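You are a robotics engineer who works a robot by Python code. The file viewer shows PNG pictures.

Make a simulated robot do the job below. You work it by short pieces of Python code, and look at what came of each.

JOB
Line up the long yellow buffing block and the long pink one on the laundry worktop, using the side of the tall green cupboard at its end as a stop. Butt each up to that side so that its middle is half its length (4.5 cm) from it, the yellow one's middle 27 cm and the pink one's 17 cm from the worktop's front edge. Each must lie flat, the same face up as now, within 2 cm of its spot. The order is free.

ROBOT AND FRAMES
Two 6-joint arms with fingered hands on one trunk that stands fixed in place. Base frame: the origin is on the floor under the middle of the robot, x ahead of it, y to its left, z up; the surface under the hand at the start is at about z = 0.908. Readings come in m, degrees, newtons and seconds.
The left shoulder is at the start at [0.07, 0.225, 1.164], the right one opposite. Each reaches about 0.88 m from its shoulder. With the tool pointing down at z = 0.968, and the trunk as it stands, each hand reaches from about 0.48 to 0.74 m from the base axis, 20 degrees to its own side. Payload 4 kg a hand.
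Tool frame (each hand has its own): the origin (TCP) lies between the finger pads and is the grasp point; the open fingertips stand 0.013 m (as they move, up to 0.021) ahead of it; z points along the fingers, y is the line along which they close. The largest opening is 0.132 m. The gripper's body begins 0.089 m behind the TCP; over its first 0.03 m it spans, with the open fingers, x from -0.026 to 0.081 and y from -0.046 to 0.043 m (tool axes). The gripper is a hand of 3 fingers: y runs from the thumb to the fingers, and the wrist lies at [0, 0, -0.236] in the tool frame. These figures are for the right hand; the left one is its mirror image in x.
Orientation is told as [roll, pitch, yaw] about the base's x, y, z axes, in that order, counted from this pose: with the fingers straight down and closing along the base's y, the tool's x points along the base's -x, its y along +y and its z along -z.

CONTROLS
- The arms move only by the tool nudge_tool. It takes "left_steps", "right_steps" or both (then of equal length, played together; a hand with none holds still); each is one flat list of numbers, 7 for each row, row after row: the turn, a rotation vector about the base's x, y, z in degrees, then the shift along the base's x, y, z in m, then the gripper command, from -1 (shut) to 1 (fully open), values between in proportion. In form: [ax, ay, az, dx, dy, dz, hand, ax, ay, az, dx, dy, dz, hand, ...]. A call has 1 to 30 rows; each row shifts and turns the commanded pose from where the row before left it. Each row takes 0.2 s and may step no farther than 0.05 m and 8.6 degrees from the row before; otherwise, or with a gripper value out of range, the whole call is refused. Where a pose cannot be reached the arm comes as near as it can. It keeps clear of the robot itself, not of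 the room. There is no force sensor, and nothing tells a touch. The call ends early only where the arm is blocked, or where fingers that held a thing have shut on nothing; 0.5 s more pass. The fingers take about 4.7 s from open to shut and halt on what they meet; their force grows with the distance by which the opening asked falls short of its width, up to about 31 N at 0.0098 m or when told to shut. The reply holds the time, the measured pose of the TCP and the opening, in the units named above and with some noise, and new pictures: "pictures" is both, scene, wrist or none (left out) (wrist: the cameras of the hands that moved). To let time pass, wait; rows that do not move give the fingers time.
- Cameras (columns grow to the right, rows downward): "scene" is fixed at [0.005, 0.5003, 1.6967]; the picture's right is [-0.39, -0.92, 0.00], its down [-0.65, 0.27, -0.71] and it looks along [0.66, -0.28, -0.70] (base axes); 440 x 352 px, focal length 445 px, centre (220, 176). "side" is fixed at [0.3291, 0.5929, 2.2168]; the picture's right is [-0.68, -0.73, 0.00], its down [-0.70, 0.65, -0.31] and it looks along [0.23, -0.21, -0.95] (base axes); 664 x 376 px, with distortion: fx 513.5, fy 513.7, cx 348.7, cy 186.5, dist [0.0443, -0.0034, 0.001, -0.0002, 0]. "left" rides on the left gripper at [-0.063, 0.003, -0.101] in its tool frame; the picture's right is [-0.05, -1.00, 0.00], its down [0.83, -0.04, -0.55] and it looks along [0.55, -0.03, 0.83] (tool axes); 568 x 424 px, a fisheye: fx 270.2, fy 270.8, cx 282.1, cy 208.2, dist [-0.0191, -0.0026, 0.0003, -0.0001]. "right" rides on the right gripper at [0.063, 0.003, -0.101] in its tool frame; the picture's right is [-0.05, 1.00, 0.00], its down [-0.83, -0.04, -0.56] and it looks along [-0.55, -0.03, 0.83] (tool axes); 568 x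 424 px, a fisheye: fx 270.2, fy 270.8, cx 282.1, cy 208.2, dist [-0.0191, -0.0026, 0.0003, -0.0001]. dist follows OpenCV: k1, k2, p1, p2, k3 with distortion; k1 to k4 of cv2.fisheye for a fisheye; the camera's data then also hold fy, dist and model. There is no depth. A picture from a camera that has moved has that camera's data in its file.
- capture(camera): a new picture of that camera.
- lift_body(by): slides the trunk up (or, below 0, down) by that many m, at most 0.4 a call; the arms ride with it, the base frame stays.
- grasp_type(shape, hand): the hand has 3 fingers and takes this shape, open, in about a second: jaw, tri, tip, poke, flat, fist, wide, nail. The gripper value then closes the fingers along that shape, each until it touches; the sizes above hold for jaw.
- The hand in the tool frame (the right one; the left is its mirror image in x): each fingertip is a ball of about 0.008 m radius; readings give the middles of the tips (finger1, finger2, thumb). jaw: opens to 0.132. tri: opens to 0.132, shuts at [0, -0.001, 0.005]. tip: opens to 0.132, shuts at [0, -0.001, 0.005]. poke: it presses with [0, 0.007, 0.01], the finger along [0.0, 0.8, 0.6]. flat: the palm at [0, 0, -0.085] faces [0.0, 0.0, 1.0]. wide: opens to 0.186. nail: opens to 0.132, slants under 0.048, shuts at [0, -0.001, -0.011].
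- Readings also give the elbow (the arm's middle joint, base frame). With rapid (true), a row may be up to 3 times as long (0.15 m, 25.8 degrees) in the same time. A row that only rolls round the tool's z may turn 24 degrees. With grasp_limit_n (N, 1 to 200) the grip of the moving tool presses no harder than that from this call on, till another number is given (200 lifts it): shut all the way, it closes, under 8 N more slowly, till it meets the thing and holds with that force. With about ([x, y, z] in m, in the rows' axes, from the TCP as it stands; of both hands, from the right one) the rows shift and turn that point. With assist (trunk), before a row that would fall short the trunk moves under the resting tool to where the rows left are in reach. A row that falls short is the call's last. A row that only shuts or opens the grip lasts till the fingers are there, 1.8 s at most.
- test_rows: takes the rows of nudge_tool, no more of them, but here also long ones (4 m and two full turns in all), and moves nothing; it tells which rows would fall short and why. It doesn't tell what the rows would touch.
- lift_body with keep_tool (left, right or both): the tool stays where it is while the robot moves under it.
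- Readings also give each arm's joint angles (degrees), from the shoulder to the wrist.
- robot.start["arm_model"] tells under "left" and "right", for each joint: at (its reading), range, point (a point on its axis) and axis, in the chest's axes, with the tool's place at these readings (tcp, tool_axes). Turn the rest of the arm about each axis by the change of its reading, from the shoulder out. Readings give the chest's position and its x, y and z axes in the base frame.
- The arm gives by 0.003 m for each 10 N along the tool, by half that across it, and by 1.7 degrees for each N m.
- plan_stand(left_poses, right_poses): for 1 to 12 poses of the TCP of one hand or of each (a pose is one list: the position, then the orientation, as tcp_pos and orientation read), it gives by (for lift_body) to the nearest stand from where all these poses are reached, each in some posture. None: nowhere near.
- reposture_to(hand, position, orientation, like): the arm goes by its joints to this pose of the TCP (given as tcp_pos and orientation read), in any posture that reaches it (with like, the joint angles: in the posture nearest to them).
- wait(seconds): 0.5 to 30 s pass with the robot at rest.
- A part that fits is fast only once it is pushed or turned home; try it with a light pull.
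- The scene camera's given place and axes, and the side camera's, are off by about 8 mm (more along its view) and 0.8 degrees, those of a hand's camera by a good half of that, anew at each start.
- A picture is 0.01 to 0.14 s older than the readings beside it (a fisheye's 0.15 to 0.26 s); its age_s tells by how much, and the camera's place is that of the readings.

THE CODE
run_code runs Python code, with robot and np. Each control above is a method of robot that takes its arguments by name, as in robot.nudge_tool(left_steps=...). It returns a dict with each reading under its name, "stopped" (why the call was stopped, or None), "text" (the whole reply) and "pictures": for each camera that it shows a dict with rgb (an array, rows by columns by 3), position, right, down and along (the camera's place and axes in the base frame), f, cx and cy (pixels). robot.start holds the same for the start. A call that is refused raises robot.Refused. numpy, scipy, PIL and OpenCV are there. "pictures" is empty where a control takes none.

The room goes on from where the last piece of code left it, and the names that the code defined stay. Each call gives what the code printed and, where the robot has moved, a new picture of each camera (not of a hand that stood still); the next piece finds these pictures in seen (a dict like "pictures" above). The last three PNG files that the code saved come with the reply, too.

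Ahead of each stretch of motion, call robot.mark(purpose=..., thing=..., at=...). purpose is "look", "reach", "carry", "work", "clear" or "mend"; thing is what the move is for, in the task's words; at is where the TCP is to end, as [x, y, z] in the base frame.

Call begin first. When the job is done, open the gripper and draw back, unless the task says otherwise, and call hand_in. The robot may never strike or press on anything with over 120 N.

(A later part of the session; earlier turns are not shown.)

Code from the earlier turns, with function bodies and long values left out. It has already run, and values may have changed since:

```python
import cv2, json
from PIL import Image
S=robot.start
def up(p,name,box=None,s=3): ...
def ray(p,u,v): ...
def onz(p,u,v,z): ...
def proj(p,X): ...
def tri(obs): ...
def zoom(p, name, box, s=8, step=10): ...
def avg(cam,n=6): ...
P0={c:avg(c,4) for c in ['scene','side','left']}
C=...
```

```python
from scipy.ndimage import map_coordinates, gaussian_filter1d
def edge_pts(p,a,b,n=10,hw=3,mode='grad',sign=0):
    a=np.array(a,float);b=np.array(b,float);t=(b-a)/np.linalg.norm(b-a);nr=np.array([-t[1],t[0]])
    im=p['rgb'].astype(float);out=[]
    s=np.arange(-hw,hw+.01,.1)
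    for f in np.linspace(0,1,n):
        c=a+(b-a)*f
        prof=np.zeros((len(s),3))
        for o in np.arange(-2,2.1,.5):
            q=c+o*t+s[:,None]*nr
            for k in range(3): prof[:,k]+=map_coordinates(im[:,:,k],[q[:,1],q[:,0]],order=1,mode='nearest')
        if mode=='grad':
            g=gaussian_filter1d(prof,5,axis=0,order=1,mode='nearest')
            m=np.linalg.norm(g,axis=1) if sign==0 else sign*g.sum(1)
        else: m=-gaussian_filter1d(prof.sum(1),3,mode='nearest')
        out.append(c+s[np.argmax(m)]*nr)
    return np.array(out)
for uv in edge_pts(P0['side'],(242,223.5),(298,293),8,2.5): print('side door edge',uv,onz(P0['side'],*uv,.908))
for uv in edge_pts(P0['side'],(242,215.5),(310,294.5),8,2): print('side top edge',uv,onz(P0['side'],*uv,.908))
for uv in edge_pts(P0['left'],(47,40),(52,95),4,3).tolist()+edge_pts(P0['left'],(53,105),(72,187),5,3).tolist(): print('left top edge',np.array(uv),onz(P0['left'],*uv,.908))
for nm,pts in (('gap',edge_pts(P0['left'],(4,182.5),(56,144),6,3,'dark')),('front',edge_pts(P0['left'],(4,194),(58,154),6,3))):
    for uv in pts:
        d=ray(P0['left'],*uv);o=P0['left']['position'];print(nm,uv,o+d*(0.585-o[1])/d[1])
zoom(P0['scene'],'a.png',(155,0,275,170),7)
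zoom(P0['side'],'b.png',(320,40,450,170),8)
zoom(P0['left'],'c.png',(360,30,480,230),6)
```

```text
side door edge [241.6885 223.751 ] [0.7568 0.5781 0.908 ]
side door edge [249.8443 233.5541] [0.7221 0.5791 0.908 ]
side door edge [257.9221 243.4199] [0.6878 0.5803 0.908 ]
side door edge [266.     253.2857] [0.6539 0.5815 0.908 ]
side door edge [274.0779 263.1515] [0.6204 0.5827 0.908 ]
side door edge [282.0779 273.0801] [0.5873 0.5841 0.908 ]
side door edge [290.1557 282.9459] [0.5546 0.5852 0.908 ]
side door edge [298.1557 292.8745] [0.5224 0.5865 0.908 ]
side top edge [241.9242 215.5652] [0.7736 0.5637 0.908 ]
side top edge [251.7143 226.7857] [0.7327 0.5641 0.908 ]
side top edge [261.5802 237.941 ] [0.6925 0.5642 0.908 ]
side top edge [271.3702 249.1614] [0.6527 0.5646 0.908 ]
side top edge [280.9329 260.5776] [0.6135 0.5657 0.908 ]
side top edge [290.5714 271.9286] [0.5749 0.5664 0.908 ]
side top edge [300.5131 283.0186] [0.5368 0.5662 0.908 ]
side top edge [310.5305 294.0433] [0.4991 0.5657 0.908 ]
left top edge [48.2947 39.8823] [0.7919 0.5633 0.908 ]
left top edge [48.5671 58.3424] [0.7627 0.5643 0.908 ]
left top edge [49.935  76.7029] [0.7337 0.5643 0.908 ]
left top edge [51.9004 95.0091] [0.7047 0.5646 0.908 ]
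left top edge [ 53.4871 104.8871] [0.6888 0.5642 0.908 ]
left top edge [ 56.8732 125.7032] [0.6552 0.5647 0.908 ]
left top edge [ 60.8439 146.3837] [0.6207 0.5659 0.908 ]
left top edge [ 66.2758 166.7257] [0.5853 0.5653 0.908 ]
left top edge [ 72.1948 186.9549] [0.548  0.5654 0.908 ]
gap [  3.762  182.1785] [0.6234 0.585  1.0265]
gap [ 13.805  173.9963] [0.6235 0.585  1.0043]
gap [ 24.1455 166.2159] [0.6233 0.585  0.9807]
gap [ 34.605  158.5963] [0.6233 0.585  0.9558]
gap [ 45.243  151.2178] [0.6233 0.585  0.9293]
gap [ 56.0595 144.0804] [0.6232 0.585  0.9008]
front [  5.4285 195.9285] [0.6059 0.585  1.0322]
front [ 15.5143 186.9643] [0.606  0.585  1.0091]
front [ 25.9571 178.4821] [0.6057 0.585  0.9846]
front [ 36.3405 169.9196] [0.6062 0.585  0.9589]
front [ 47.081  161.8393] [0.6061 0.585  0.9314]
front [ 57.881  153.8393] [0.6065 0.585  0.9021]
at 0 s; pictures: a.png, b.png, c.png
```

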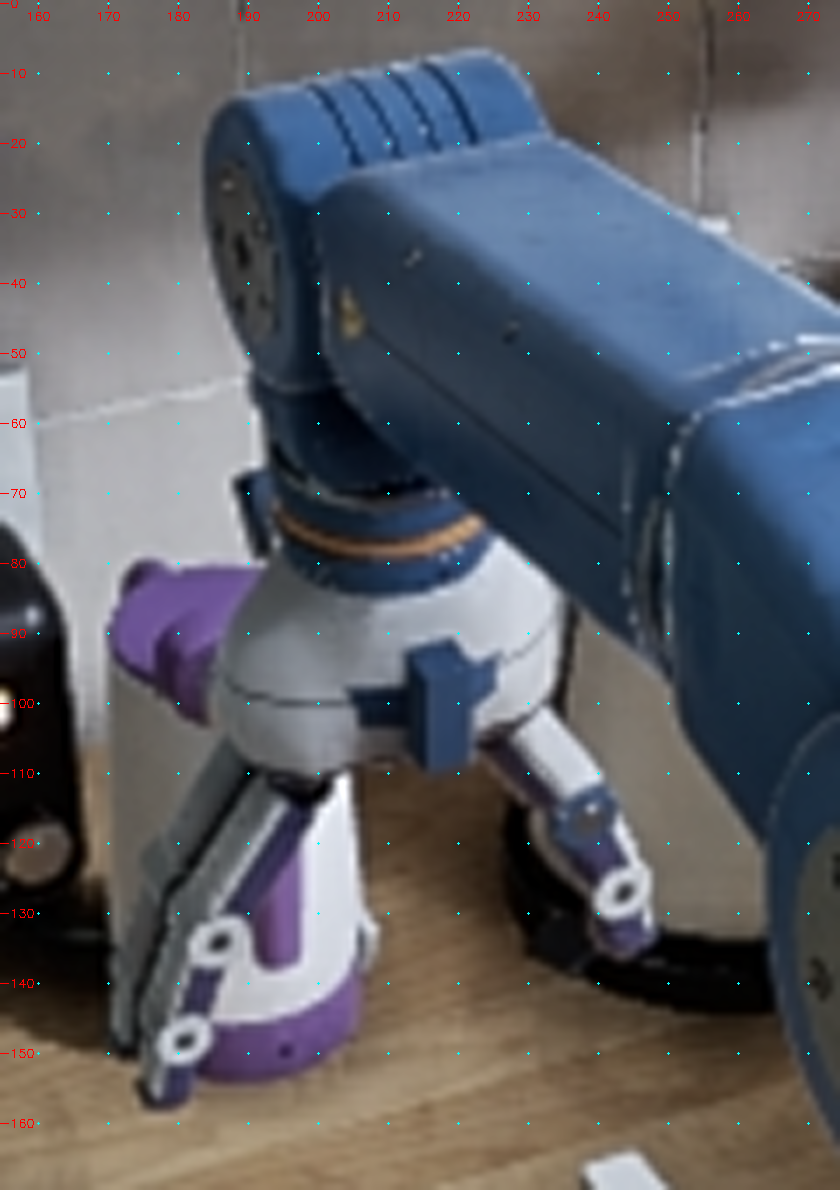

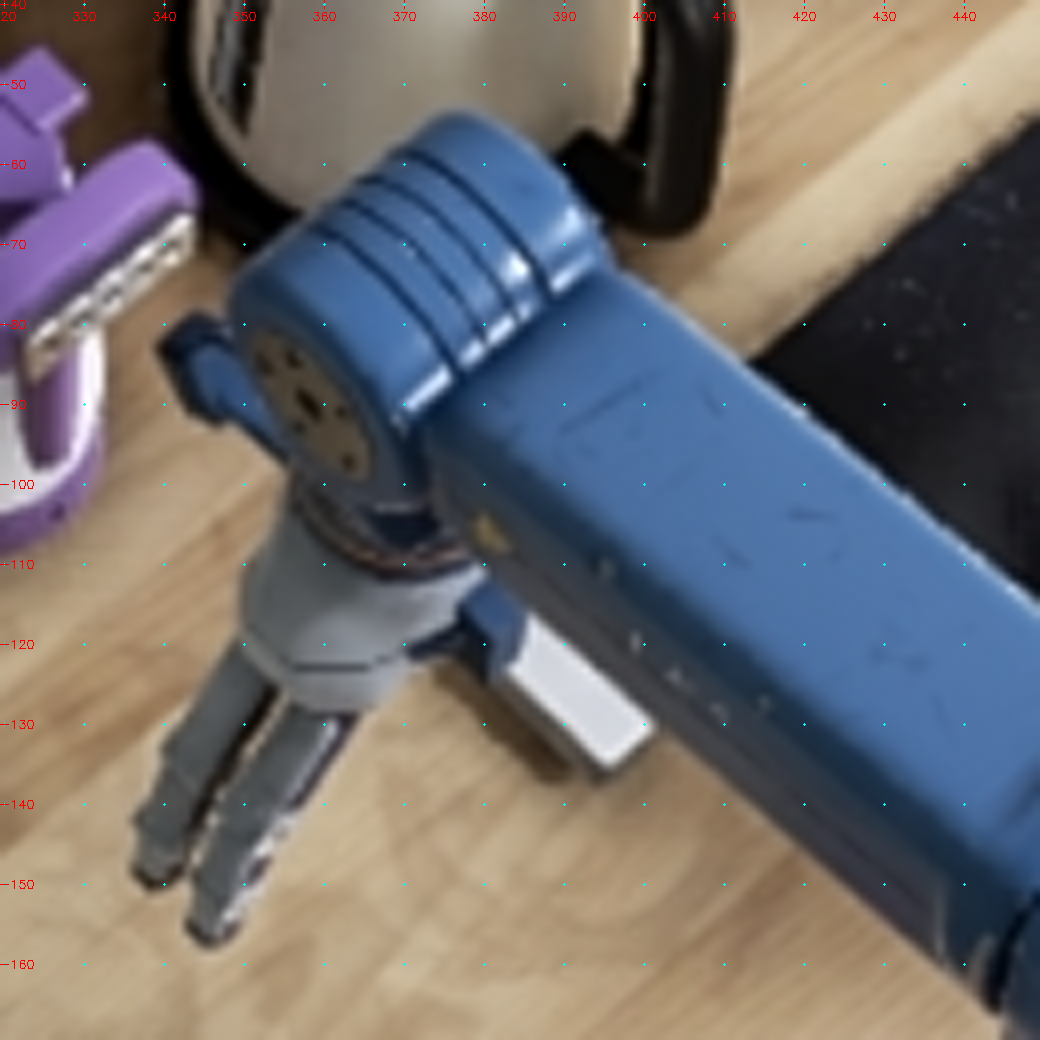

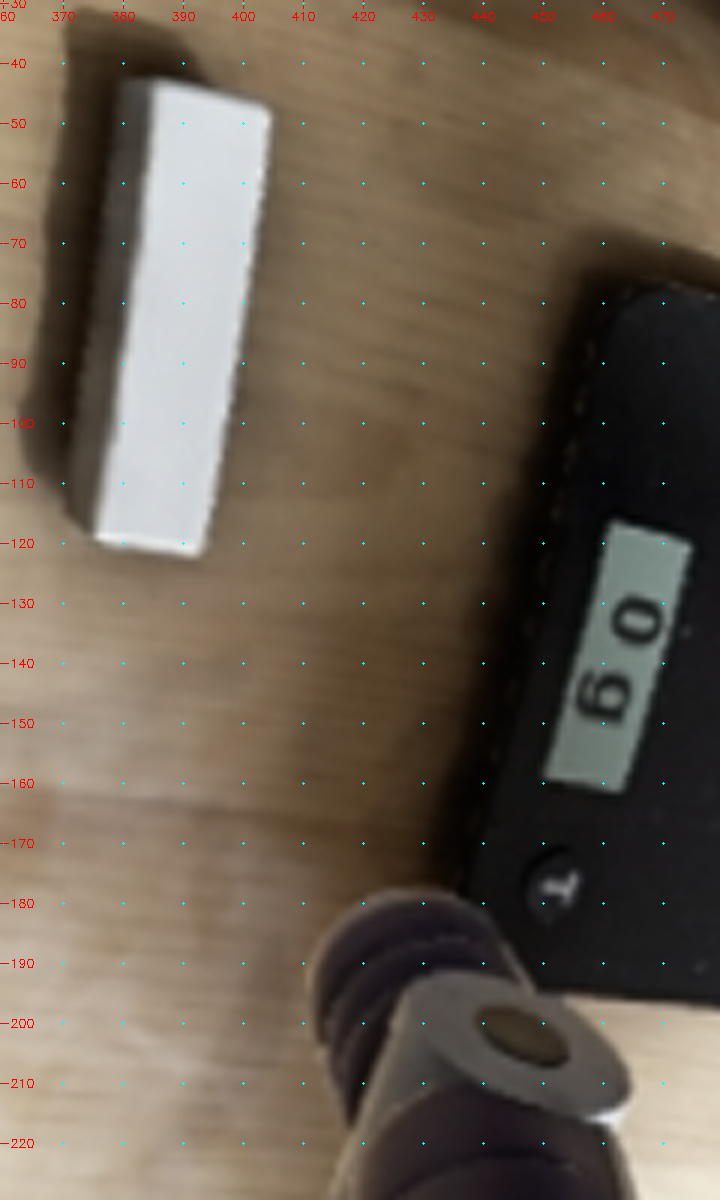

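```python
from scipy.spatial.transform import Rotation as Ro
from scipy.optimize import least_squares
R0=np.diag([-1.,1,-1])
def Rof(o): return Ro.from_euler('xyz',o,degrees=True).as_matrix()@R0
def eul(R): return Ro.from_matrix(R@R0).as_euler('xyz',degrees=True)
def corr(p,d):
    q=dict(p);B=np.array([p['right'],p['down'],p['along']]).T
    q['position']=p['position']+B@d[:3];B=B@Ro.from_rotvec(d[3:]).as_matrix()
    q['right'],q['down'],q['along']=B.T;return q
def tips(r,h='left'): return np.array(r[h+'_tcp_pos'])+np.array(r[h+'_fingertips'])@Rof(r[h+'_orientation']).T
T0=tips(S)
for c in P0: print(c,[proj(P0[c],t) for t in T0])
PAR={'scene':np.zeros(6),'side':np.zeros(6),'left':np.zeros(6),'zt':[.908],'wh':[.023,.022],'L':[.09],'Y0':[.62,.312,0],'P0':[.546,.398,0],'W0':[.68,.11,0],'xf':[.484],'yaw':[0.],'ye':[.565],'yw':[.583],'xg':[.623],'xd':[.606],'rt':[.008,.009]}
def bc(V,b,i,top=True):
    x,y,a=V[b];L=V['L'][0];w,h=V['wh'];s=[(1,1),(1,-1),(-1,-1),(-1,1)][i]
    return np.array([x+s[0]*L/2*np.cos(a)-s[1]*w/2*np.sin(a),y+s[0]*L/2*np.sin(a)+s[1]*w/2*np.cos(a),V['zt'][0]+(h if top else 0)])
def line(V,n):
    a=V['yaw'][0];ex=np.array([np.cos(a),np.sin(a),0]);ey=np.array([-np.sin(a),np.cos(a),0]);z=V['zt'][0]
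    return {'front':(np.array([V['xf'][0],.54,z]),ey),'end':(np.array([.7,V['ye'][0],z]),ex),'gap':(np.array([V['xg'][0],V['yw'][0],z]),np.array([0,0,1.])),'door':(np.array([V['xd'][0],V['yw'][0]+.001,z]),np.array([0,0,1.]))}[n]
OBS=[]  # (camera, picture, kind, what, uv, sigma)
for b in C:
    for c in C[b]:
        for i in range(4): OBS.append((c,P0[c],'bc',(b+'0',i,True),C[b][c][i],.4))
for c,w,uv in [('scene',('Y0',3,False),(187.8,248.2)),('scene',('Y0',2,False),(196.8,244.8)),('scene',('P0',3,False),(161,290)),('scene',('P0',2,False),(171,286.3)),('left',('P0',1,False),(155.5,161.3)),('left',('P0',2,False),(165.8,216)),('left',('Y0',1,False),(215.5,103)),
  ('left',('W0',0,True),(385.2,43)),('left',('W0',1,True),(404.8,47.5)),('left',('W0',2,True),(393.3,122.3)),('left',('W0',3,True),(375,119.8)),('left',('W0',0,False),(379.3,42.5)),('side',('W0',2,True),(401.5,131)),('side',('W0',3,True),(395.3,136)),('scene',('W0',0,True),(237.5,166)),('scene',('W0',1,True),(245.7,163.7))]:
    OBS.append((c,P0[c],'bc',w,uv,.5))
def addline(c,p,n,a,b,k=6,hw=3,mode='grad',sg=.5,sign=0):
    for uv in edge_pts(p,a,b,k,hw,mode,sign): OBS.append((c,p,'line',n,uv,sg))
L_=P0['left']
addline('left',L_,'end',(47,40),(52,95),4);addline('left',L_,'end',(53,105),(72,187),5)
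addline('left',L_,'gap',(4,182.5),(56,144),5,3,'dark');addline('left',L_,'door',(5,196),(58,154),5)
addline('left',L_,'front',(170,224.5),(300,231),6);addline('left',L_,'front',(310,231.5),(390,234),4);addline('left',L_,'front',(480,235),(540,234.5),3)
addline('side',P0['side'],'door',(242,223.5),(298,293),6,2.5);addline('side',P0['side'],'end',(242,215.5),(300,283),6,2)
addline('side',P0['side'],'front',(322,293),(440,186),8,2)
addline('scene',P0['scene'],'end',(60,222),(82,315),6,2)
for uv in [(85,328.5),(150,303),(218,277.5)]: OBS.append(('scene',P0['scene'],'line','front',uv,1.))
addline('scene',P0['scene'],'gap',(3,135),(25,187),4,2,'dark')
for c,i,uv in [('scene',1,(177.8,154.8)),('scene',2,(244,132.5)),('side',0,(339,148)),('side',1,(345.8,155))]: OBS.append((c,P0[c],'pt',T0[i],uv,1.))
for i,uvs in enumerate([[(121.5,143.2),(136,157),(132,147.3),(112,146.5)],[(130,185),(144.5,199),(140.5,189)],[(429,177.3),(410.6,195),(415.5,183),(440,181)]]):
    for uv in uvs: OBS.append(('left',L_,'ball',(T0[i],i//2),uv,1.5))
def pack(P): return np.concatenate([np.array(P[k],float) for k in P])
def unpack(x):
    V={};i=0
    for k in PAR: n=len(PAR[k]);V[k]=x[i:i+n];i+=n
    return V
def res(x,verbose=False):
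    V=unpack(x);r=[];cache={}
    for c,p,kind,w,uv,sg in OBS:
        if id(p) not in cache:
            q=corr(p,V[c])
            if 'jit' in p: q=corr(q,V[p['jit']])
            cache[id(p)]=q
        q=cache[id(p)]
        if kind=='bc': e=proj(q,bc(V,*w))-uv
        elif kind=='pt': e=proj(q,w)-uv
        elif kind=='ball':
            v=w[0]-q['position'];d=np.linalg.norm(v);e=np.array([(np.arccos(ray(q,*uv)@v/d)-np.arcsin(V['rt'][w[1]]/d))*q['f']])
        else:
            o,d=line(V,w);n=np.cross(o-q['position'],d);n/=np.linalg.norm(n);e=np.array([ray(q,*uv)@n*q['f']])
        if verbose and np.abs(e/sg).max()>2: print('  big',c,kind,w,np.round(uv,1),e)
        r+=list(e/sg)
    for c,s in (('scene',1),('side',1),('left',.55)): r+=list(V[c]/(s*np.array([.006,.006,.01,.01,.01,.01])))
    for k in V:
        if k.startswith('jit'): r+=list(V[k]/np.array([.0005]*3+[.002]*3))
    r+=[(V['zt'][0]-.908)/.001,(V['L'][0]-.09)/.0006,(V['rt'][0]-.008)/.0007,(V['rt'][1]-.0085)/.0007]
    return np.array(r)
def solve():
    global V
    s=least_squares(res,pack(PAR),loss='soft_l1',f_scale=2,x_scale=.01);V=unpack(s.x);sd=unpack(np.sqrt(np.diag(np.linalg.inv(s.jac.T@s.jac))));res(s.x,True)
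    for k in V: PAR[k]=V[k].copy();print(k,V[k],'+-',sd[k])
    print('rms',np.sqrt(np.mean(s.fun**2)))
solve()
AM=S['arm_model']['left'];CH=np.array(S['chest position']);CA=np.array(S['chest axes']).T
def fk(q,dz=0):
    R=np.eye(3);t=np.zeros(3);pts=[]
    for i in range(7):
        p=np.array(AM['point'][i]);pts.append(R@p+t);a=np.array(AM['axis'][i])
        if not a.any(): continue
        Ri=Ro.from_rotvec(a/np.linalg.norm(a)*np.radians(q[i]-AM['at'][i])).as_matrix()
        t=R@(p-Ri@p)+t;R=R@Ri
    o=CH+[0,0,dz]
    return o+CA@(R@AM['tcp']+t),CA@R@np.array(AM['tool_axes']).T,np.array([o+CA@p for p in pts])
print(fk(AM['at']), Rof(S['left_orientation']))
```

```text
scene [array([182.9424, 141.1866]), array([186.8423, 148.1383]), array([251.5487, 126.0957])]
side [array([340.0671, 148.8173]), array([346.943 , 155.7522]), array([389.7875, 112.1605])]
left [array([127.6787, 167.3217]), array([137.1192, 208.1869]), array([426.2738, 202.3292])]
  big left bc ('P0', 1, False) [155.5 161.3] [ 1.1652 -1.1632]
  big side line front [322.7 293.8] [-1.0115]
scene [ 0.0039 -0.0015  0.0039  0.0102  0.0143  0.0177] +- [0.0036 0.0043 0.0041 0.0041 0.0037 0.0039]
side [ 0.0015  0.0012  0.0087 -0.0007 -0.0004 -0.0062] +- [0.0038 0.0042 0.0052 0.0032 0.0028 0.0043]
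left [ 0.002   0.0037  0.0034 -0.003  -0.0021 -0.0018] +- [0.0007 0.0007 0.0007 0.0025 0.003  0.0032]
zt [0.9076] +- [0.0009]
wh [0.0226 0.0216] +- [0.0003 0.0005]
L [0.0886] +- [0.0004]
Y0 [ 0.6148  0.3107 -0.0032] +- [0.0008 0.0007 0.0059]
P0 [ 0.541   0.3972 -0.0076] +- [0.0011 0.001  0.0062]
W0 [ 0.6998  0.1072 -0.0009] +- [0.0008 0.0009 0.0072]
xf [0.4788] +- [0.0017]
yaw [-0.0021] +- [0.0041]
ye [0.564] +- [0.0016]
yw [0.5814] +- [0.0015]
xg [0.6182] +- [0.0015]
xd [0.6006] +- [0.0016]
rt [0.0075 0.0086] +- [0.0005 0.0005]
rms 0.7644791942519025
(array([0.6413, 0.2248, 1.1277]), array([[-0.9996,  0.0008,  0.0283],
       [ 0.0008,  1.    , -0.0005],
       [-0.0283, -0.0004, -0.9996]]), array([[0.0704, 0.1545, 1.164 ],
       [0.0704, 0.2245, 1.164 ],
       [0.1376, 0.2246, 1.2336],
       [0.316 , 0.2247, 1.3752],
       [0.4207, 0.2248, 1.3918],
       [0.6347, 0.2249, 1.3638],
       [0.6362, 0.2248, 1.3089]])) [[-1.      0.0017  0.0087]
 [ 0.0017  1.     -0.    ]
 [-0.0087  0.     -1.    ]]
at 0 s; pictures: none, as the robot has not moved
```

```python
r=robot.capture(camera='side');print(r['text'])
sc,sd=corr(P0['scene'],V['scene']),corr(P0['side'],V['side'])
print('wrist hub',tri([(sc,188.7,35.5),(sd,358,90)]))
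print('elbow hub',tri([(sc,280.7,142.7),(sd,484.5,214.7)]))
def Rg(yaw,th,phi=0):
    # lean th along the block, yaw about z, then lean phi forward about the base's y
    return Ro.from_euler('y',-phi,degrees=True).as_matrix()@Ro.from_euler('z',yaw,degrees=True).as_matrix()@Ro.from_euler('y',-th,degrees=True).as_matrix()@R0
for yaw,th in ((90,20),(-90,-20),(90,30)):
  for x,phi in ((.65,0),(.67,0),(.69,0),(.71,0),(.75,0),(.75,10),(.75,15),(.75,20),(.75,25),(.75,30)):
    try:
        r=robot.plan_stand(left_poses=[[x,.515,.924]+list(eul(Rg(yaw,th,phi)))])
        print(yaw,th,x,phi,r['text'][:200])
    except Exception as e: print(yaw,th,x,phi,'EX',e)
```

```text
taken
wrist hub (array([0.6634, 0.2596, 1.3474]), [array([-0.1,  0.1]), array([ 0.1, -0.1])])
elbow hub (array([0.3388, 0.2702, 1.366 ]), [array([ 0.6, -0.2]), array([-0.4,  0.2])])
90 20 0.65 0 by: None
90 20 0.67 0 by: None
90 20 0.69 0 by: None
90 20 0.71 0 by: None
90 20 0.75 0 by: None
90 20 0.75 10 by: None
90 20 0.75 15 by: None
90 20 0.75 20 by: None
90 20 0.75 25 by: None
90 20 0.75 30 by: 0.0
-90 -20 0.65 0 by: None
-90 -20 0.67 0 by: None
-90 -20 0.69 0 by: None
-90 -20 0.71 0 by: None
-90 -20 0.75 0 by: None
-90 -20 0.75 10 by: None
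-90 -20 0.75 15 by: None
-90 -20 0.75 20 by: None
-90 -20 0.75 25 by: None
-90 -20 0.75 30 by: 0.0
90 30 0.65 0 by: 0.0
90 30 0.67 0 by: None
90 30 0.69 0 by: None
90 30 0.71 0 by: None
90 30 0.75 0 by: None
90 30 0.75 10 by: None
90 30 0.75 15 by: None
90 30 0.75 20 by: None
90 30 0.75 25 by: None
90 30 0.75 30 by: 0.0
at 0 s; pictures: scene, side
```

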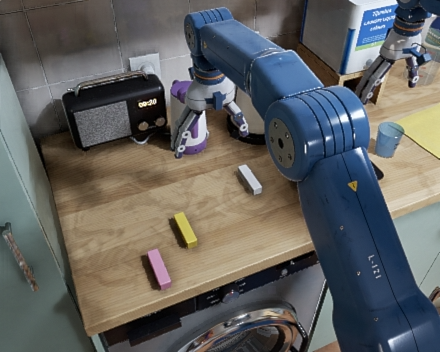

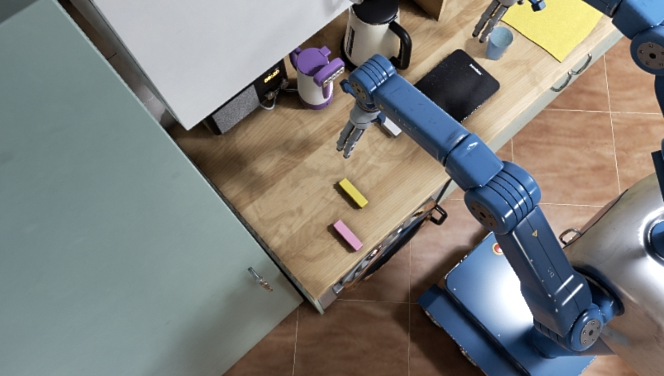

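```python
RT=Ro.from_euler('y',0.0193).as_matrix()
def fk2(q,dz=0):
    p,R,pts=fk(q,dz);return RT@p,RT@R,pts@RT.T
def ik(p,R,q0=None,dz=0):
    q0=np.array(AM['at'] if q0 is None else q0,float)
    def f(q):
        a,b,_=fk2(q,dz);return np.r_[a-p,.2*Ro.from_matrix(b@R.T).as_rotvec(),q[2]*1e-3]
    s=least_squares(f,q0);return s.x,np.linalg.norm(s.fun)
print(fk2(AM['at'])[0])
cur_p=np.array(S['left_tcp_pos']);cur_R=Rof(S['left_orientation'])
def longrows(poses,g=0):
    p,R=cur_p,cur_R;rows=[]
    for p2,R2 in poses:
        rows+=list(np.degrees(Ro.from_matrix(R2@R.T).as_rotvec()))+list(np.array(p2)-p)+[g];p,R=np.array(p2),R2
    return [float(v) for v in rows]
for th,x,phi in ((20,.65,0),(20,.68,0),(20,.70,0),(25,.65,0),(30,.70,0),(25,.75,15),(25,.75,20),(25,.75,25),(35,.75,15),(35,.75,20)):
    poses=[([.60,.311,.99],Rg(0,th)),([.60,.311,.926],Rg(0,th)),([.60,.311,.98],Rg(0,th)),([.65,.45,.98],Rg(90,th)),([x,.52,.926],Rg(90,th,phi))]
    q=None
    for p,R in poses: q,e=ik(np.array(p),R,q)
    r=robot.test_rows(left_steps=longrows(poses))
    print(th,x,phi,q.round(0),round(e,4),r['text'])
```

```text
[0.663  0.2248 1.1151]
20 0.65 0 [119.  24.   0.  54. -35. -58. 176.] 0.0 left hand would fall short: row 4, 5 (row 4: joint 6 at its end (1 is at the shoulder); short by 0.017 m and 11.0 degrees; another posture of the arm reaches the last pose; with assist the robot looks for a place from which the rows are in reach)
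left fingertips at the last pose, as now bent (base frame): [[0.574, 0.532, 0.927], [0.574, 0.51, 0.918], [0.723, 0.521, 0.924]]
20 0.68 0 [110.  21.   0.  37. -28. -65. 170.] 0.0 left hand would fall short: row 4, 5 (row 4: joint 6 at its end (1 is at the shoulder); short by 0.017 m and 11.0 degrees; another posture of the arm reaches the last pose; with assist the robot looks for a place from which the rows are in reach)
left fingertips at the last pose, as now bent (base frame): [[0.604, 0.532, 0.927], [0.604, 0.51, 0.918], [0.753, 0.521, 0.924]]
20 0.7 0 [ 95.  20.   0.  11. -21. -77. 164.] 0.001 left hand would fall short: row 4, 5 (row 4: joint 6 at its end (1 is at the shoulder); short by 0.017 m and 11.0 degrees; no clear posture reaches the last pose from here; it does with the tool turned by [0.0, -28.0, -10.0] degrees about the base axes; with assist the robot looks for a place from which the rows are in reach)
left fingertips at the last pose, as now bent (base frame): [[0.624, 0.532, 0.927], [0.624, 0.51, 0.918], [0.773, 0.521, 0.924]]
25 0.65 0 [119.  22.   0.  57. -41. -57. 182.] 0.0 left hand would fall short: row 4, 5 (row 4: joint 6 at its end (1 is at the shoulder); short by 0.038 m and 24.0 degrees; another posture of the arm reaches the last pose; with assist the robot looks for a place from which the rows are in reach)
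left fingertips at the last pose, as now bent (base frame): [[0.574, 0.532, 0.928], [0.574, 0.511, 0.918], [0.723, 0.521, 0.924]]
30 0.7 0 [104.  17.   0.  30. -35. -67. 176.] 0.0 left hand would fall short: row 4, 5 (row 4: joint 6 at its end (1 is at the shoulder); short by 0.065 m and 41.0 degrees; no clear posture reaches the last pose from here; it does with the tool turned by [0.0, -13.0, -8.0] degrees about the base axes; with assist the robot looks for a place from which the rows are in reach)
left fingertips at the last pose, as now bent (base frame): [[0.624, 0.532, 0.929], [0.624, 0.512, 0.917], [0.773, 0.522, 0.924]]
25 0.75 15 [104.  19.   0.  30. -29. -53. 178.] 0.0 left hand would fall short: row 4, 5 (row 4: joint 6 at its end (1 is at the shoulder); short by 0.038 m and 24.0 degrees; no clear posture reaches the last pose from here; it does with the tool turned by [3.0, -27.0, -12.0] degrees about the base axes; with assist the robot looks for a place from which the rows are in reach)
left fingertips at the last pose, as now bent (base frame): [[0.676, 0.532, 0.909], [0.679, 0.511, 0.899], [0.821, 0.521, 0.943]]
25 0.75 20 [110.  20.   0.  43. -35. -43. 186.] 0.0 left hand would fall short: row 4, 5 (row 4: joint 6 at its end (1 is at the shoulder); short by 0.038 m and 24.0 degrees; another posture of the arm reaches the last pose; with assist the robot looks for a place from which the rows are in reach)
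left fingertips at the last pose, as now bent (base frame): [[0.678, 0.532, 0.902], [0.682, 0.511, 0.893], [0.82, 0.521, 0.95]]
25 0.75 25 [114.  21.  -0.  52. -43. -34. 194.] 0.0 left hand would fall short: row 4, 5 (row 4: joint 6 at its end (1 is at the shoulder); short by 0.038 m and 24.0 degrees; another posture of the arm reaches the last pose; with assist the robot looks for a place from which the rows are in reach)
left fingertips at the last pose, as now bent (base frame): [[0.681, 0.532, 0.897], [0.685, 0.511, 0.887], [0.817, 0.521, 0.956]]
35 0.75 15 [104.  15.  -0.  34. -43. -53. 191.] 0.0 left hand would fall short: row 2, 3, 4, 5 (row 2: joint 6 at its end (1 is at the shoulder); short by 0.04 m and 0.0 degrees; no clear posture reaches the last pose from here; it does with the tool turned by [2.0, -12.0, -8.0] degrees about the base axes; with assist the robot looks for a place from which the rows are in reach)
left fingertips at the last pose, as now bent (base frame): [[0.676, 0.532, 0.911], [0.679, 0.513, 0.897], [0.821, 0.522, 0.944]]
35 0.75 20 [109.  16.  -0.  45. -50. -45. 201.] 0.0 left hand would fall short: row 2, 3, 4, 5 (row 2: joint 6 at its end (1 is at the shoulder); short by 0.04 m and 0.0 degrees; another posture of the arm reaches the last pose; with assist the robot looks for a place from which the rows are in reach)
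left fingertips at the last pose, as now bent (base frame): [[0.677, 0.532, 0.905], [0.682, 0.513, 0.892], [0.82, 0.522, 0.95]]
at 0 s; pictures: scene, side
```

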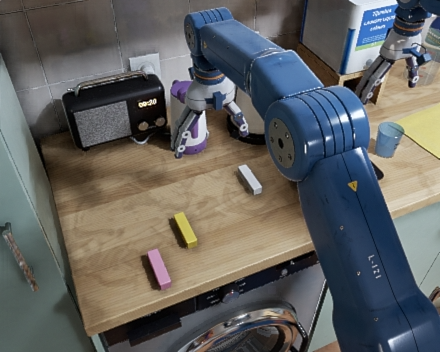

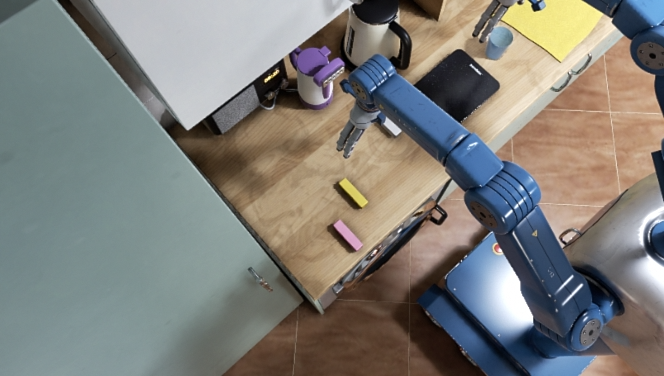

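```python
for th,x,phi in ((15,.649,0),(15,.744,15),(15,.744,17),(15,.744,19),(15,.744,21),(17,.744,17),(17,.744,19),(12,.744,20)):
    poses=[([.633,.311,.975],Rg(0,-th)),([.633,.311,.928],Rg(0,-th)),([.633,.311,.96],Rg(0,-th)),([(x+.633)/2,.38,.97],Rg(-45,-th,phi/2)),([x,.47,.96],Rg(-90,-th,phi)),([x,.52,.93],Rg(-90,-th,phi))]
    q=None;el=[]
    for p,R in poses: q,e=ik(np.array(p),R,q);el.append(int(q[3]))
    r=robot.test_rows(left_steps=longrows(poses))
    print(th,x,phi,q.round(0),el,round(e,4),r['text'].split('\n')[0])
```

```text
15 0.649 0 [118.  25.   0.  51. -29. -61. -10.] [48, 48, 48, 51, 59, 51] 0.0 every row is in reach
15 0.744 15 [104.  22.   0.  26. -16. -57. -14.] [48, 48, 48, 41, 41, 26] 0.0 left hand would fall short: row 6 (row 6: the arm is stretched; short by 0.046 m and 0.0 degrees; no clear posture reaches the last pose from here; it does with the tool turned by [22.0, -21.0, 0.0] degrees about the base axes; with assist the robot looks for a place from which the rows are in reach)
15 0.744 17 [108.  23.   0.  34. -18. -51. -12.] [48, 48, 48, 43, 45, 33] 0.0 left hand would fall short: row 6 (row 6: the arm is stretched; short by 0.021 m and 0.0 degrees; no clear posture reaches the last pose from here; it does with the tool turned by [22.0, -21.0, 1.0] degrees about the base axes; with assist the robot looks for a place from which the rows are in reach)
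15 0.744 19 [111.  24.  -0.  39. -19. -47. -11.] [48, 48, 48, 46, 49, 39] 0.0 every row is in reach
15 0.744 21 [113.  24.  -0.  44. -21. -42.  -9.] [48, 48, 48, 48, 53, 43] 0.0 every row is in reach
17 0.744 17 [109.  22.   0.  36. -21. -50.  -9.] [43, 44, 44, 40, 46, 35] 0.0 left hand would fall short: row 6 (row 6: the arm is stretched; short by 0.012 m and 0.0 degrees; no clear posture reaches the last pose from here; it does with the tool turned by [1.0, -14.0, -4.0] degrees about the base axes; with assist the robot looks for a place from which the rows are in reach)
17 0.744 19 [111.  23.  -0.  41. -23. -46.  -8.] [43, 44, 44, 43, 50, 40] 0.0 every row is in reach
12 0.744 20 [111.  25.   0.  39. -15. -46. -15.] [54, 54, 54, 51, 50, 39] 0.0 every row is in reach
at 0 s; pictures: scene, side
```

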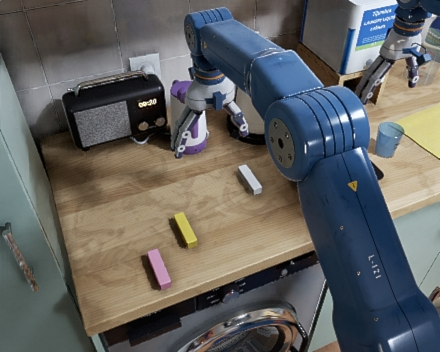

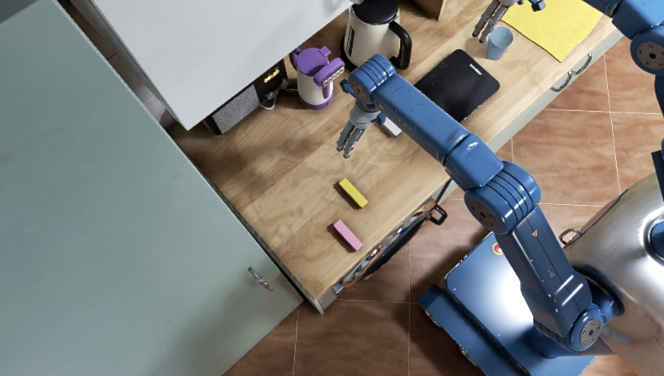

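```python
from scipy.interpolate import PchipInterpolator
def G(w): return float(np.clip(2*w/.132-1,-1,1))
def mkrows(poses,gs,p=None,R=None):
    p=cur_p if p is None else p;R=cur_R if R is None else R;rows=[]
    if np.isscalar(gs): gs=[gs]*len(poses)
    for (p2,R2),g in zip(poses,gs):
        rows+=list(np.degrees(Ro.from_matrix(R2@R.T).as_rotvec()))+list(np.array(p2)-p)+[g];p,R=np.array(p2),R2
    return [float(v) for v in rows]
def path(W,ts,n):
    # W: rows of x,y,z,yaw,th,phi ; eased in and out
    f=PchipInterpolator(ts,np.array(W,float));u=np.arange(1,n+1)/n;u=.25*u+.75*(3*u*u-2*u**3)
    return [(f(t)[:3],Rg(*f(t)[3:])) for t in u]
def go(poses,gs,**kw):
    global cur_p,cur_R,last
    rows=mkrows(poses,gs)
    t=robot.test_rows(left_steps=rows)['text']
    if 'every row is in reach' not in t: print('NOT MOVED',t);return None
    last=robot.nudge_tool(left_steps=rows,**kw)
    cur_p,cur_R=np.array(poses[-1][0],float),poses[-1][1]
    print('stopped',last['stopped'],'aim',cur_p,eul(cur_R))
    print('\n'.join(l for l in last['text'].split('\n') if not l.startswith('right')))
    return last
robot.mark(purpose='reach',thing='long yellow buffing block',at=[.633,.311,.929])
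go(path([list(cur_p)+[-.1,.5,0],[.640,.295,1.03,0,-12,0],[.635,.3107,.972,0,-15,0]],[0,.65,1],15),G(.046))
```

```text
stopped None aim [0.635  0.3107 0.972 ] [ 0. 15.  0.]
time: 3.5
left_tcp_pos: [0.6354, 0.3107, 0.9708]
left_orientation: [0.0, 14.9, -0.1]
left_grip_width: 0.0465
left_shape: jaw
left_fingertips: [[-0.0119, 0.0309, 0.0058], [0.0119, 0.0309, 0.0046], [-0.0007, -0.0318, 0.0043]]
left_joint angles: [118.3, 8.6, 0.0, 47.2, -5.9, -84.6, 84.0]
left_elbow: [0.3644, 0.2759, 1.2891]
left joints allow a turn about the tool's z of: [250.0, -80.0]
trunk travel left (down, up): [-0.697, 0.143]
chest position: [0.0224, 0.0002, 1.1647]
chest axes: [[0.9998, 0.0, -0.0193], [0.0, 1.0, -0.0002], [0.0193, 0.0002, 0.9998]]
at 4 s; pictures: scene, left, side
```

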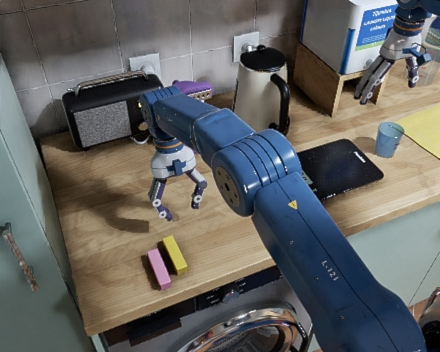

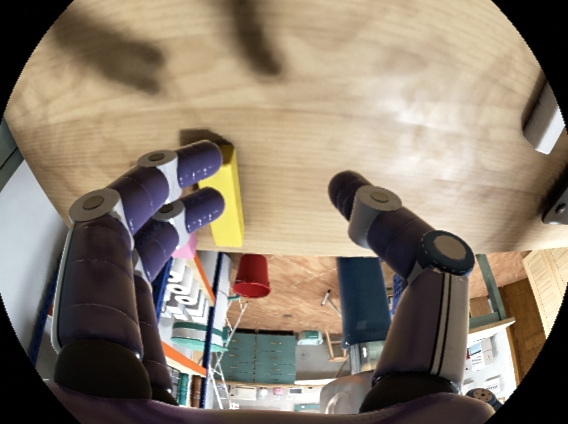

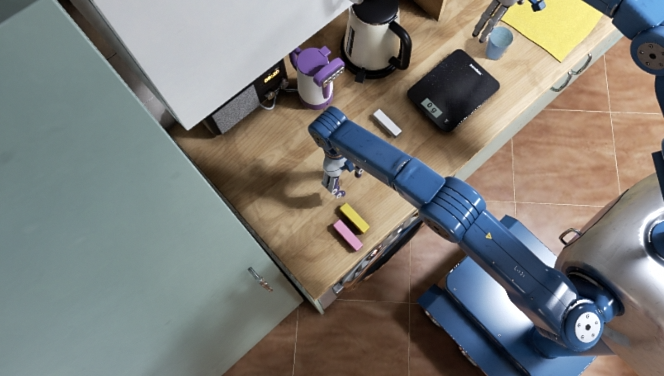

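```python
P1={c:avg(c,3) for c in ['scene','side','left']}
R1=last
zoom(P1['scene'],'a.png',(130,180,230,300),9)
zoom(P1['side'],'b.png',(315,170,395,260),11)
zoom(P1['left'],'c.png',(150,110,380,270),5)
print(np.abs(P1['side']['rgb'][195:255,325:375].astype(float)-seen['side']['rgb'][195:255,325:375]).mean())
```

```text
0.6937777777777778
at 4 s; pictures: a.png, b.png, c.png
```

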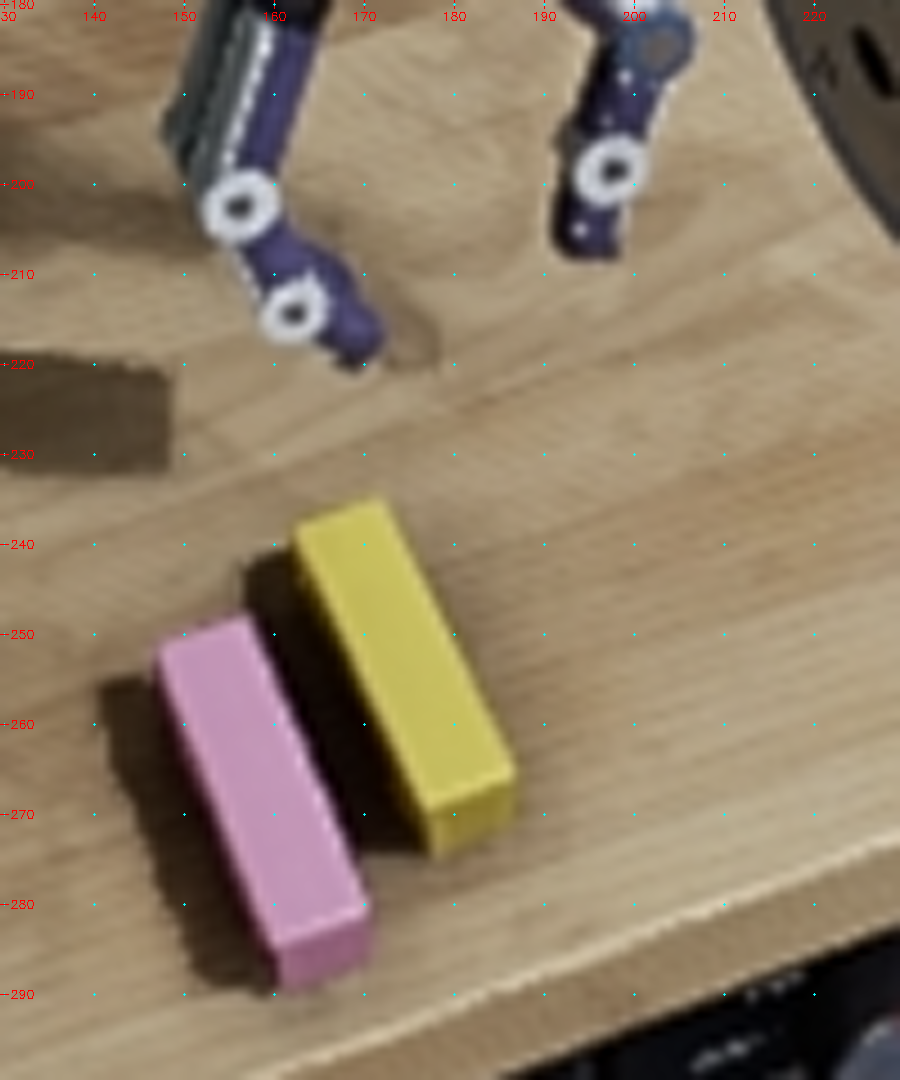

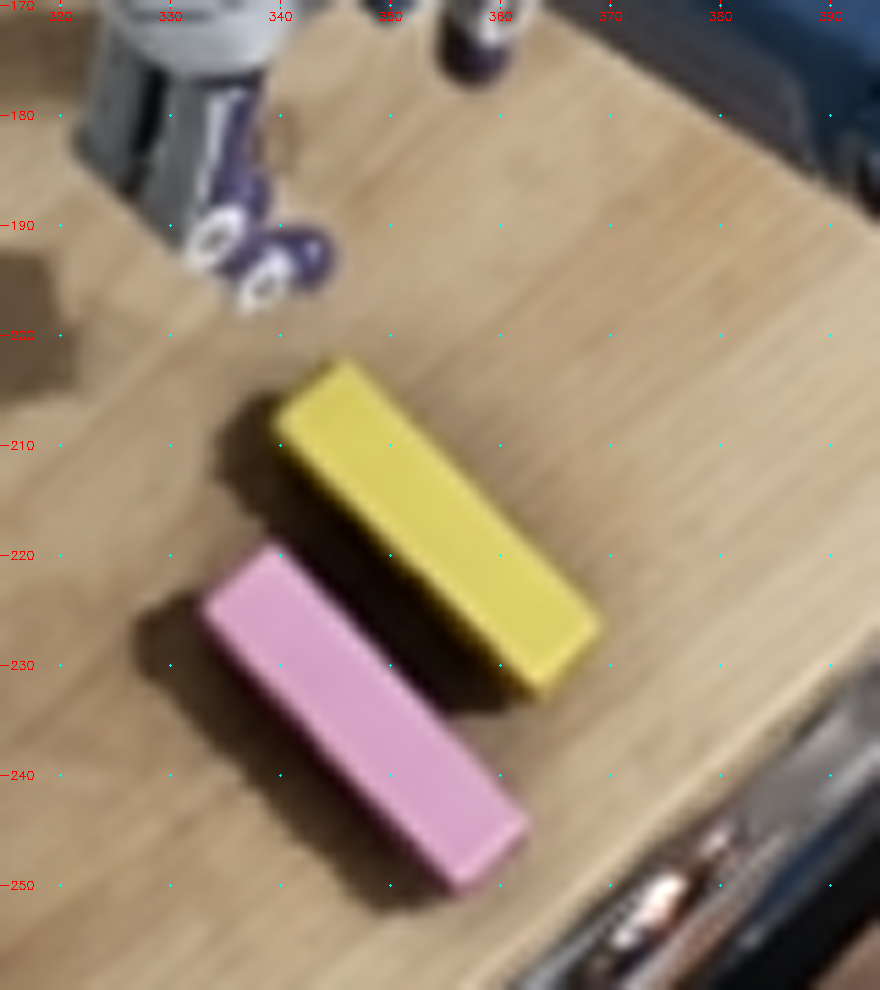

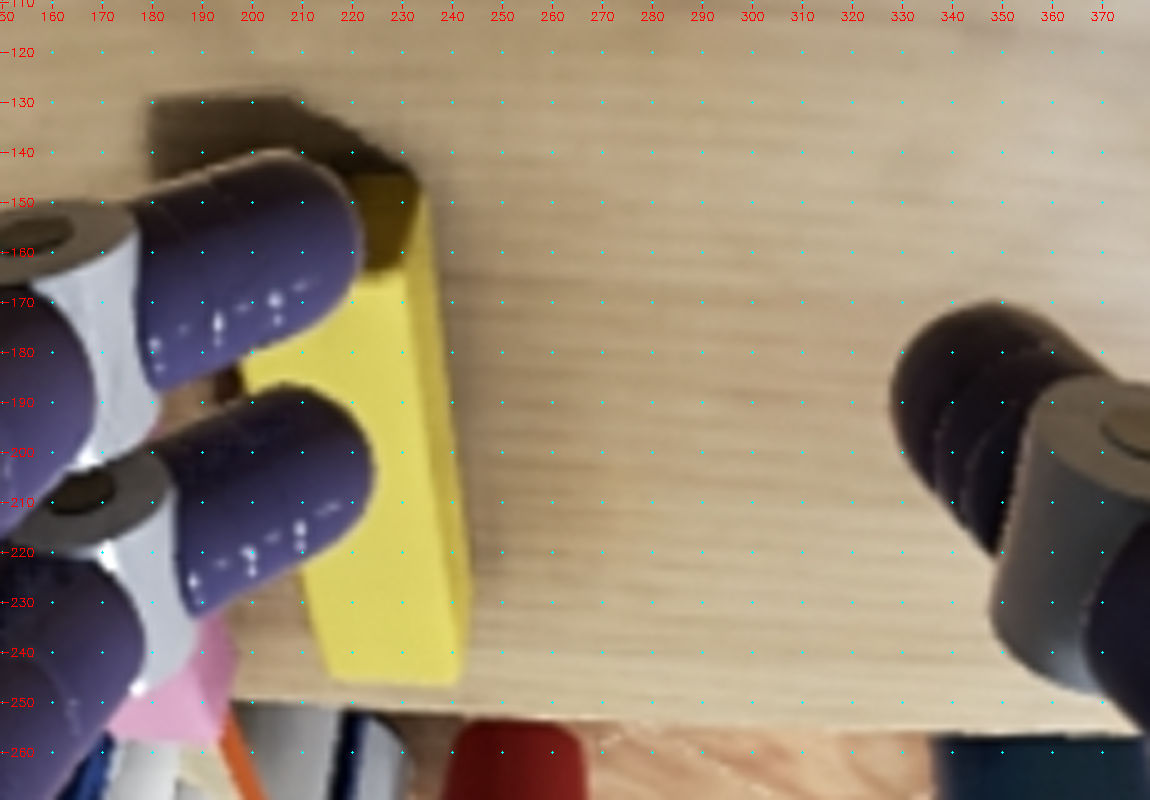

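```python
PAR['Y1']=[.57,.352,0];PAR['jit1']=np.zeros(6);P1['left']['jit']='jit1'
for i,uv in enumerate([(162.2,238),(172,234.7),(186.8,265.2),(176.8,268.8)]): OBS.append(('scene',P1['scene'],'bc',('Y1',i,True),uv,.4))
for i,uv in enumerate([(339.2,207.6),(346,202),(369.2,226.4),(363.3,232.5)]): OBS.append(('side',P1['side'],'bc',('Y1',i,True),uv,.4))
for w,uv in [(('Y1',1,True),(230.5,165)),(('Y1',1,False),(234.2,144.5)),(('Y1',2,True),(242,246.8)),(('Y1',3,True),(215.2,245.8)),(('P0',2,True),(193,258))]: OBS.append(('left',P1['left'],'bc',w,uv,.6))
addline('left',P1['left'],'front',(205,250.3),(370,256.3),8)
T1=tips(R1)
for i,uvs in enumerate([[(205,139.7),(222.5,158),(217,144.5),(218,172.5)],[(207,186.3),(224.5,203),(219.5,191),(219.5,215.5)],[(348,170),(327.8,189),(334,175),(332,203)]]):
    for uv in uvs: OBS.append(('left',P1['left'],'ball',(T1[i],i//2),uv,1.5))
solve()
def cam(c,p):
    q=corr(p,V[c]);return corr(q,V[p['jit']]) if 'jit' in p else q
Q={c:cam(c,P1[c]) for c in P1}
Rt=Rof(R1['left_orientation']);pt=np.array(R1['left_tcp_pos'])
def toolplane(q,uv,x):
    o=Rt.T@(q['position']-pt);d=Rt.T@ray(q,*uv);return o+d*(x-o[0])/d[0]
print('f1 dip',toolplane(Q['left'],(156,157),-.021),'pip',toolplane(Q['left'],(92,203),-.022),'f2 dip',toolplane(Q['left'],(166,208),.003))
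print('th dip',toolplane(Q['left'],(379,196),-.010),'pip',toolplane(Q['left'],(447,246),-.012))
print('scene f2',toolplane(Q['scene'],(162.2,214.3),.021),toolplane(Q['scene'],(156.3,202.5),.022),'th',toolplane(Q['scene'],(197.8,198.5),.01),toolplane(Q['scene'],(202.7,184.3),.012))
print('cam in tool',Rt.T@(Q['left']['position']-pt))
```

```text
big scene bc ('Y0', 2, True) [196.7 238.8] [0.1378 0.9299]
  big side bc ('Y0', 0, True) [338.5 182.5] [0.0771 0.8548]
  big left bc ('P0', 1, False) [155.5 161.3] [ 1.1764 -1.2679]
  big side line front [322.7 293.8] [-1.0788]
  big scene bc ('Y1', 0, True) [162.2 238. ] [ 0.2264 -1.4764]
  big scene bc ('Y1', 1, True) [172.  234.7] [ 0.2369 -1.657 ]
  big scene bc ('Y1', 2, True) [186.8 265.2] [ 0.6235 -1.2678]
  big scene bc ('Y1', 3, True) [176.8 268.8] [ 0.3035 -0.9331]
  big left bc ('Y1', 1, True) [230.5 165. ] [-1.422   1.0704]
  big left bc ('Y1', 1, False) [234.2 144.5] [-0.0688  1.7292]
  big left bc ('Y1', 2, True) [242.  246.8] [-1.6526  0.4288]
  big left bc ('P0', 2, True) [193 258] [ 2.3007 -0.1307]
scene [ 0.0036 -0.0045  0.0099  0.0081  0.0156  0.0166] +- [0.0035 0.0044 0.0037 0.0043 0.0036 0.0037]
side [ 0.0025  0.0008  0.0159  0.0007 -0.0009 -0.0053] +- [0.0037 0.0041 0.005  0.0032 0.0028 0.004 ]
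left [0.0017 0.0036 0.004  0.0036 0.0036 0.0005] +- [0.0006 0.0005 0.0007 0.0023 0.0026 0.0029]
zt [0.9064] +- [0.0009]
wh [0.0226 0.0209] +- [0.0003 0.0004]
L [0.0886] +- [0.0004]
Y0 [ 0.6167  0.309  -0.0011] +- [0.0007 0.0006 0.0058]
P0 [ 0.5433  0.395  -0.0082] +- [0.001  0.0008 0.006 ]
W0 [ 0.7016  0.1052 -0.0018] +- [0.0008 0.0008 0.0071]
xf [0.4816] +- [0.0016]
yaw [-0.0036] +- [0.0038]
ye [0.5608] +- [0.0014]
yw [0.5783] +- [0.0013]
xg [0.6197] +- [0.0014]
xd [0.6022] +- [0.0014]
rt [0.0079 0.0088] +- [0.0003 0.0004]
Y1 [0.5668 0.3506 0.0138] +- [0.0009 0.0006 0.0067]
jit1 [-0.0003  0.0001  0.0002 -0.0001 -0.0017 -0.0021] +- [0.0004 0.0004 0.0005 0.0016 0.002  0.0019]
rms 1.0506084564774052
f1 dip [-0.021   0.044  -0.0162] pip [-0.022   0.0505 -0.049 ] f2 dip [ 0.003   0.0452 -0.0132]
th dip [-0.01   -0.0379 -0.0178] pip [-0.012  -0.0513 -0.0484]
scene f2 [ 0.021   0.0438 -0.013 ] [ 0.022   0.0508 -0.046 ] th [ 0.01   -0.0409 -0.016 ] [ 0.012  -0.0559 -0.0481]
cam in tool [-0.0568  0.0006 -0.1   ]
at 4 s; pictures: none, as the robot has not moved
```

```python
for c,p,kind,w,uv,sg in OBS:
    if kind=='bc' and w[0]!='W0':
        X=bc(V,*w);print(c,'jit' in p,w,np.round((onz(cam(c,p),*uv,X[2])-X)[:2]*1000,1))
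for c in ('scene','side'):
    a=cv2.cvtColor(P0[c]['rgb'],cv2.COLOR_RGB2GRAY).astype(np.float32);b=cv2.cvtColor(P1[c]['rgb'],cv2.COLOR_RGB2GRAY).astype(np.float32)
    sl=(slice(280,350),slice(60,260)) if c=='scene' else (slice(240,330),slice(230,400))
    print(c,cv2.phaseCorrelate(a[sl],b[sl]),P0[c]['position'],P1[c]['position'],P0[c]['along'],P1[c]['along'])
def overlay(c,p,name,box,s,blocks,lines=()):
    x0,y0,x1,y1=box;q=cam(c,p)
    im=cv2.resize(np.ascontiguousarray(p['rgb'][y0:y1,x0:x1]),None,fx=s,fy=s,interpolation=cv2.INTER_CUBIC)
    f=lambda X: tuple(int(v) for v in (proj(q,X)-[x0,y0]+.5)*s)
    for b in blocks:
        for i in range(4):
            for top in (True,False): cv2.circle(im,f(bc(V,b,i,top)),2,(255,0,0) if top else (0,0,255),-1)
    for n in lines:
        o,d=line(V,n)
        for t in np.arange(-.4,.3,.01): cv2.circle(im,f(o+t*d),1,(0,255,0),-1)
    Image.fromarray(im).save(name)
overlay('left',P1['left'],'a.png',(0,60,568,300),3,['Y1','P0','W0'],['front','end','gap','door'])
overlay('scene',P1['scene'],'b.png',(130,200,230,300),9,['Y1','P0'],['front'])
```

```text
scene False ('Y0', 0, True) [-0.4 -0.6]
scene False ('Y0', 1, True) [ 0.1 -0.4]
scene False ('Y0', 2, True) [ 2.5 -0.7]
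scene False ('Y0', 3, True) [ 1.6 -1. ]
side False ('Y0', 0, True) [ 1.9 -1.4]
side False ('Y0', 1, True) [ 1.2 -1.2]
side False ('Y0', 2, True) [1.1 0.1]
side False ('Y0', 3, True) [ 0.5 -0.1]
left False ('Y0', 0, True) [-0.7  0.9]
left False ('Y0', 1, True) [-0.4 -0.4]
left False ('Y0', 2, True) [-0.4  0.5]
left False ('Y0', 3, True) [-0.3  0.1]
scene False ('P0', 0, True) [-0.4 -0.8]
scene False ('P0', 1, True) [-0.7 -0. ]
scene False ('P0', 2, True) [ 1.2 -0.8]
scene False ('P0', 3, True) [ 1.  -1.9]
side False ('P0', 0, True) [ 1.2 -0.8]
side False ('P0', 1, True) [ 0.4 -0.6]
side False ('P0', 2, True) [1.2 0.5]
side False ('P0', 3, True) [0.1 0.2]
left False ('P0', 0, True) [-0.5  0.4]
left False ('P0', 1, True) [-0.5 -0.1]
left False ('P0', 2, True) [ 0.8 -0.4]
left False ('P0', 3, True) [-0.5  0.1]
scene False ('Y0', 3, False) [ 2.  -1.4]
scene False ('Y0', 2, False) [ 2.5 -0. ]
scene False ('P0', 3, False) [ 1.  -1.3]
scene False ('P0', 2, False) [1.  0.1]
left False ('P0', 1, False) [-1.8  2.1]
left False ('P0', 2, False) [-1.2  1.3]
left False ('Y0', 1, False) [-0.3  0.5]
scene False ('Y1', 0, True) [-3.6  1.8]
scene False ('Y1', 1, True) [-4.1  2. ]
scene False ('Y1', 2, True) [-2.3  2.3]
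scene False ('Y1', 3, True) [-1.8  1.3]
side False ('Y1', 0, True) [0.1 0.7]
side False ('Y1', 1, True) [-0.9  0.3]
side False ('Y1', 2, True) [0.1 1.5]
side False ('Y1', 3, True) [-1.1  0.8]
left True ('Y1', 1, True) [ 0.9 -0.9]
left True ('Y1', 1, False) [ 1.4 -0.1]
left True ('Y1', 2, True) [ 0.8 -1.5]
left True ('Y1', 3, True) [ 0.1 -0.5]
left True ('P0', 2, True) [-0.6  2.5]
scene ((-0.05690960853503668, 0.012622094523699445), 0.9602248746818967) [0.005  0.5003 1.6967] [0.005  0.5003 1.6967] [ 0.6553 -0.276  -0.7032] [ 0.6553 -0.276  -0.7032]
side ((0.03922510907987942, -0.012064937192214131), 0.9740327948994106) [0.3291 0.5929 2.2168] [0.3291 0.5929 2.2168] [ 0.2273 -0.2103 -0.9508] [ 0.2273 -0.2103 -0.9508]
at 4 s; pictures: a.png, b.png
```

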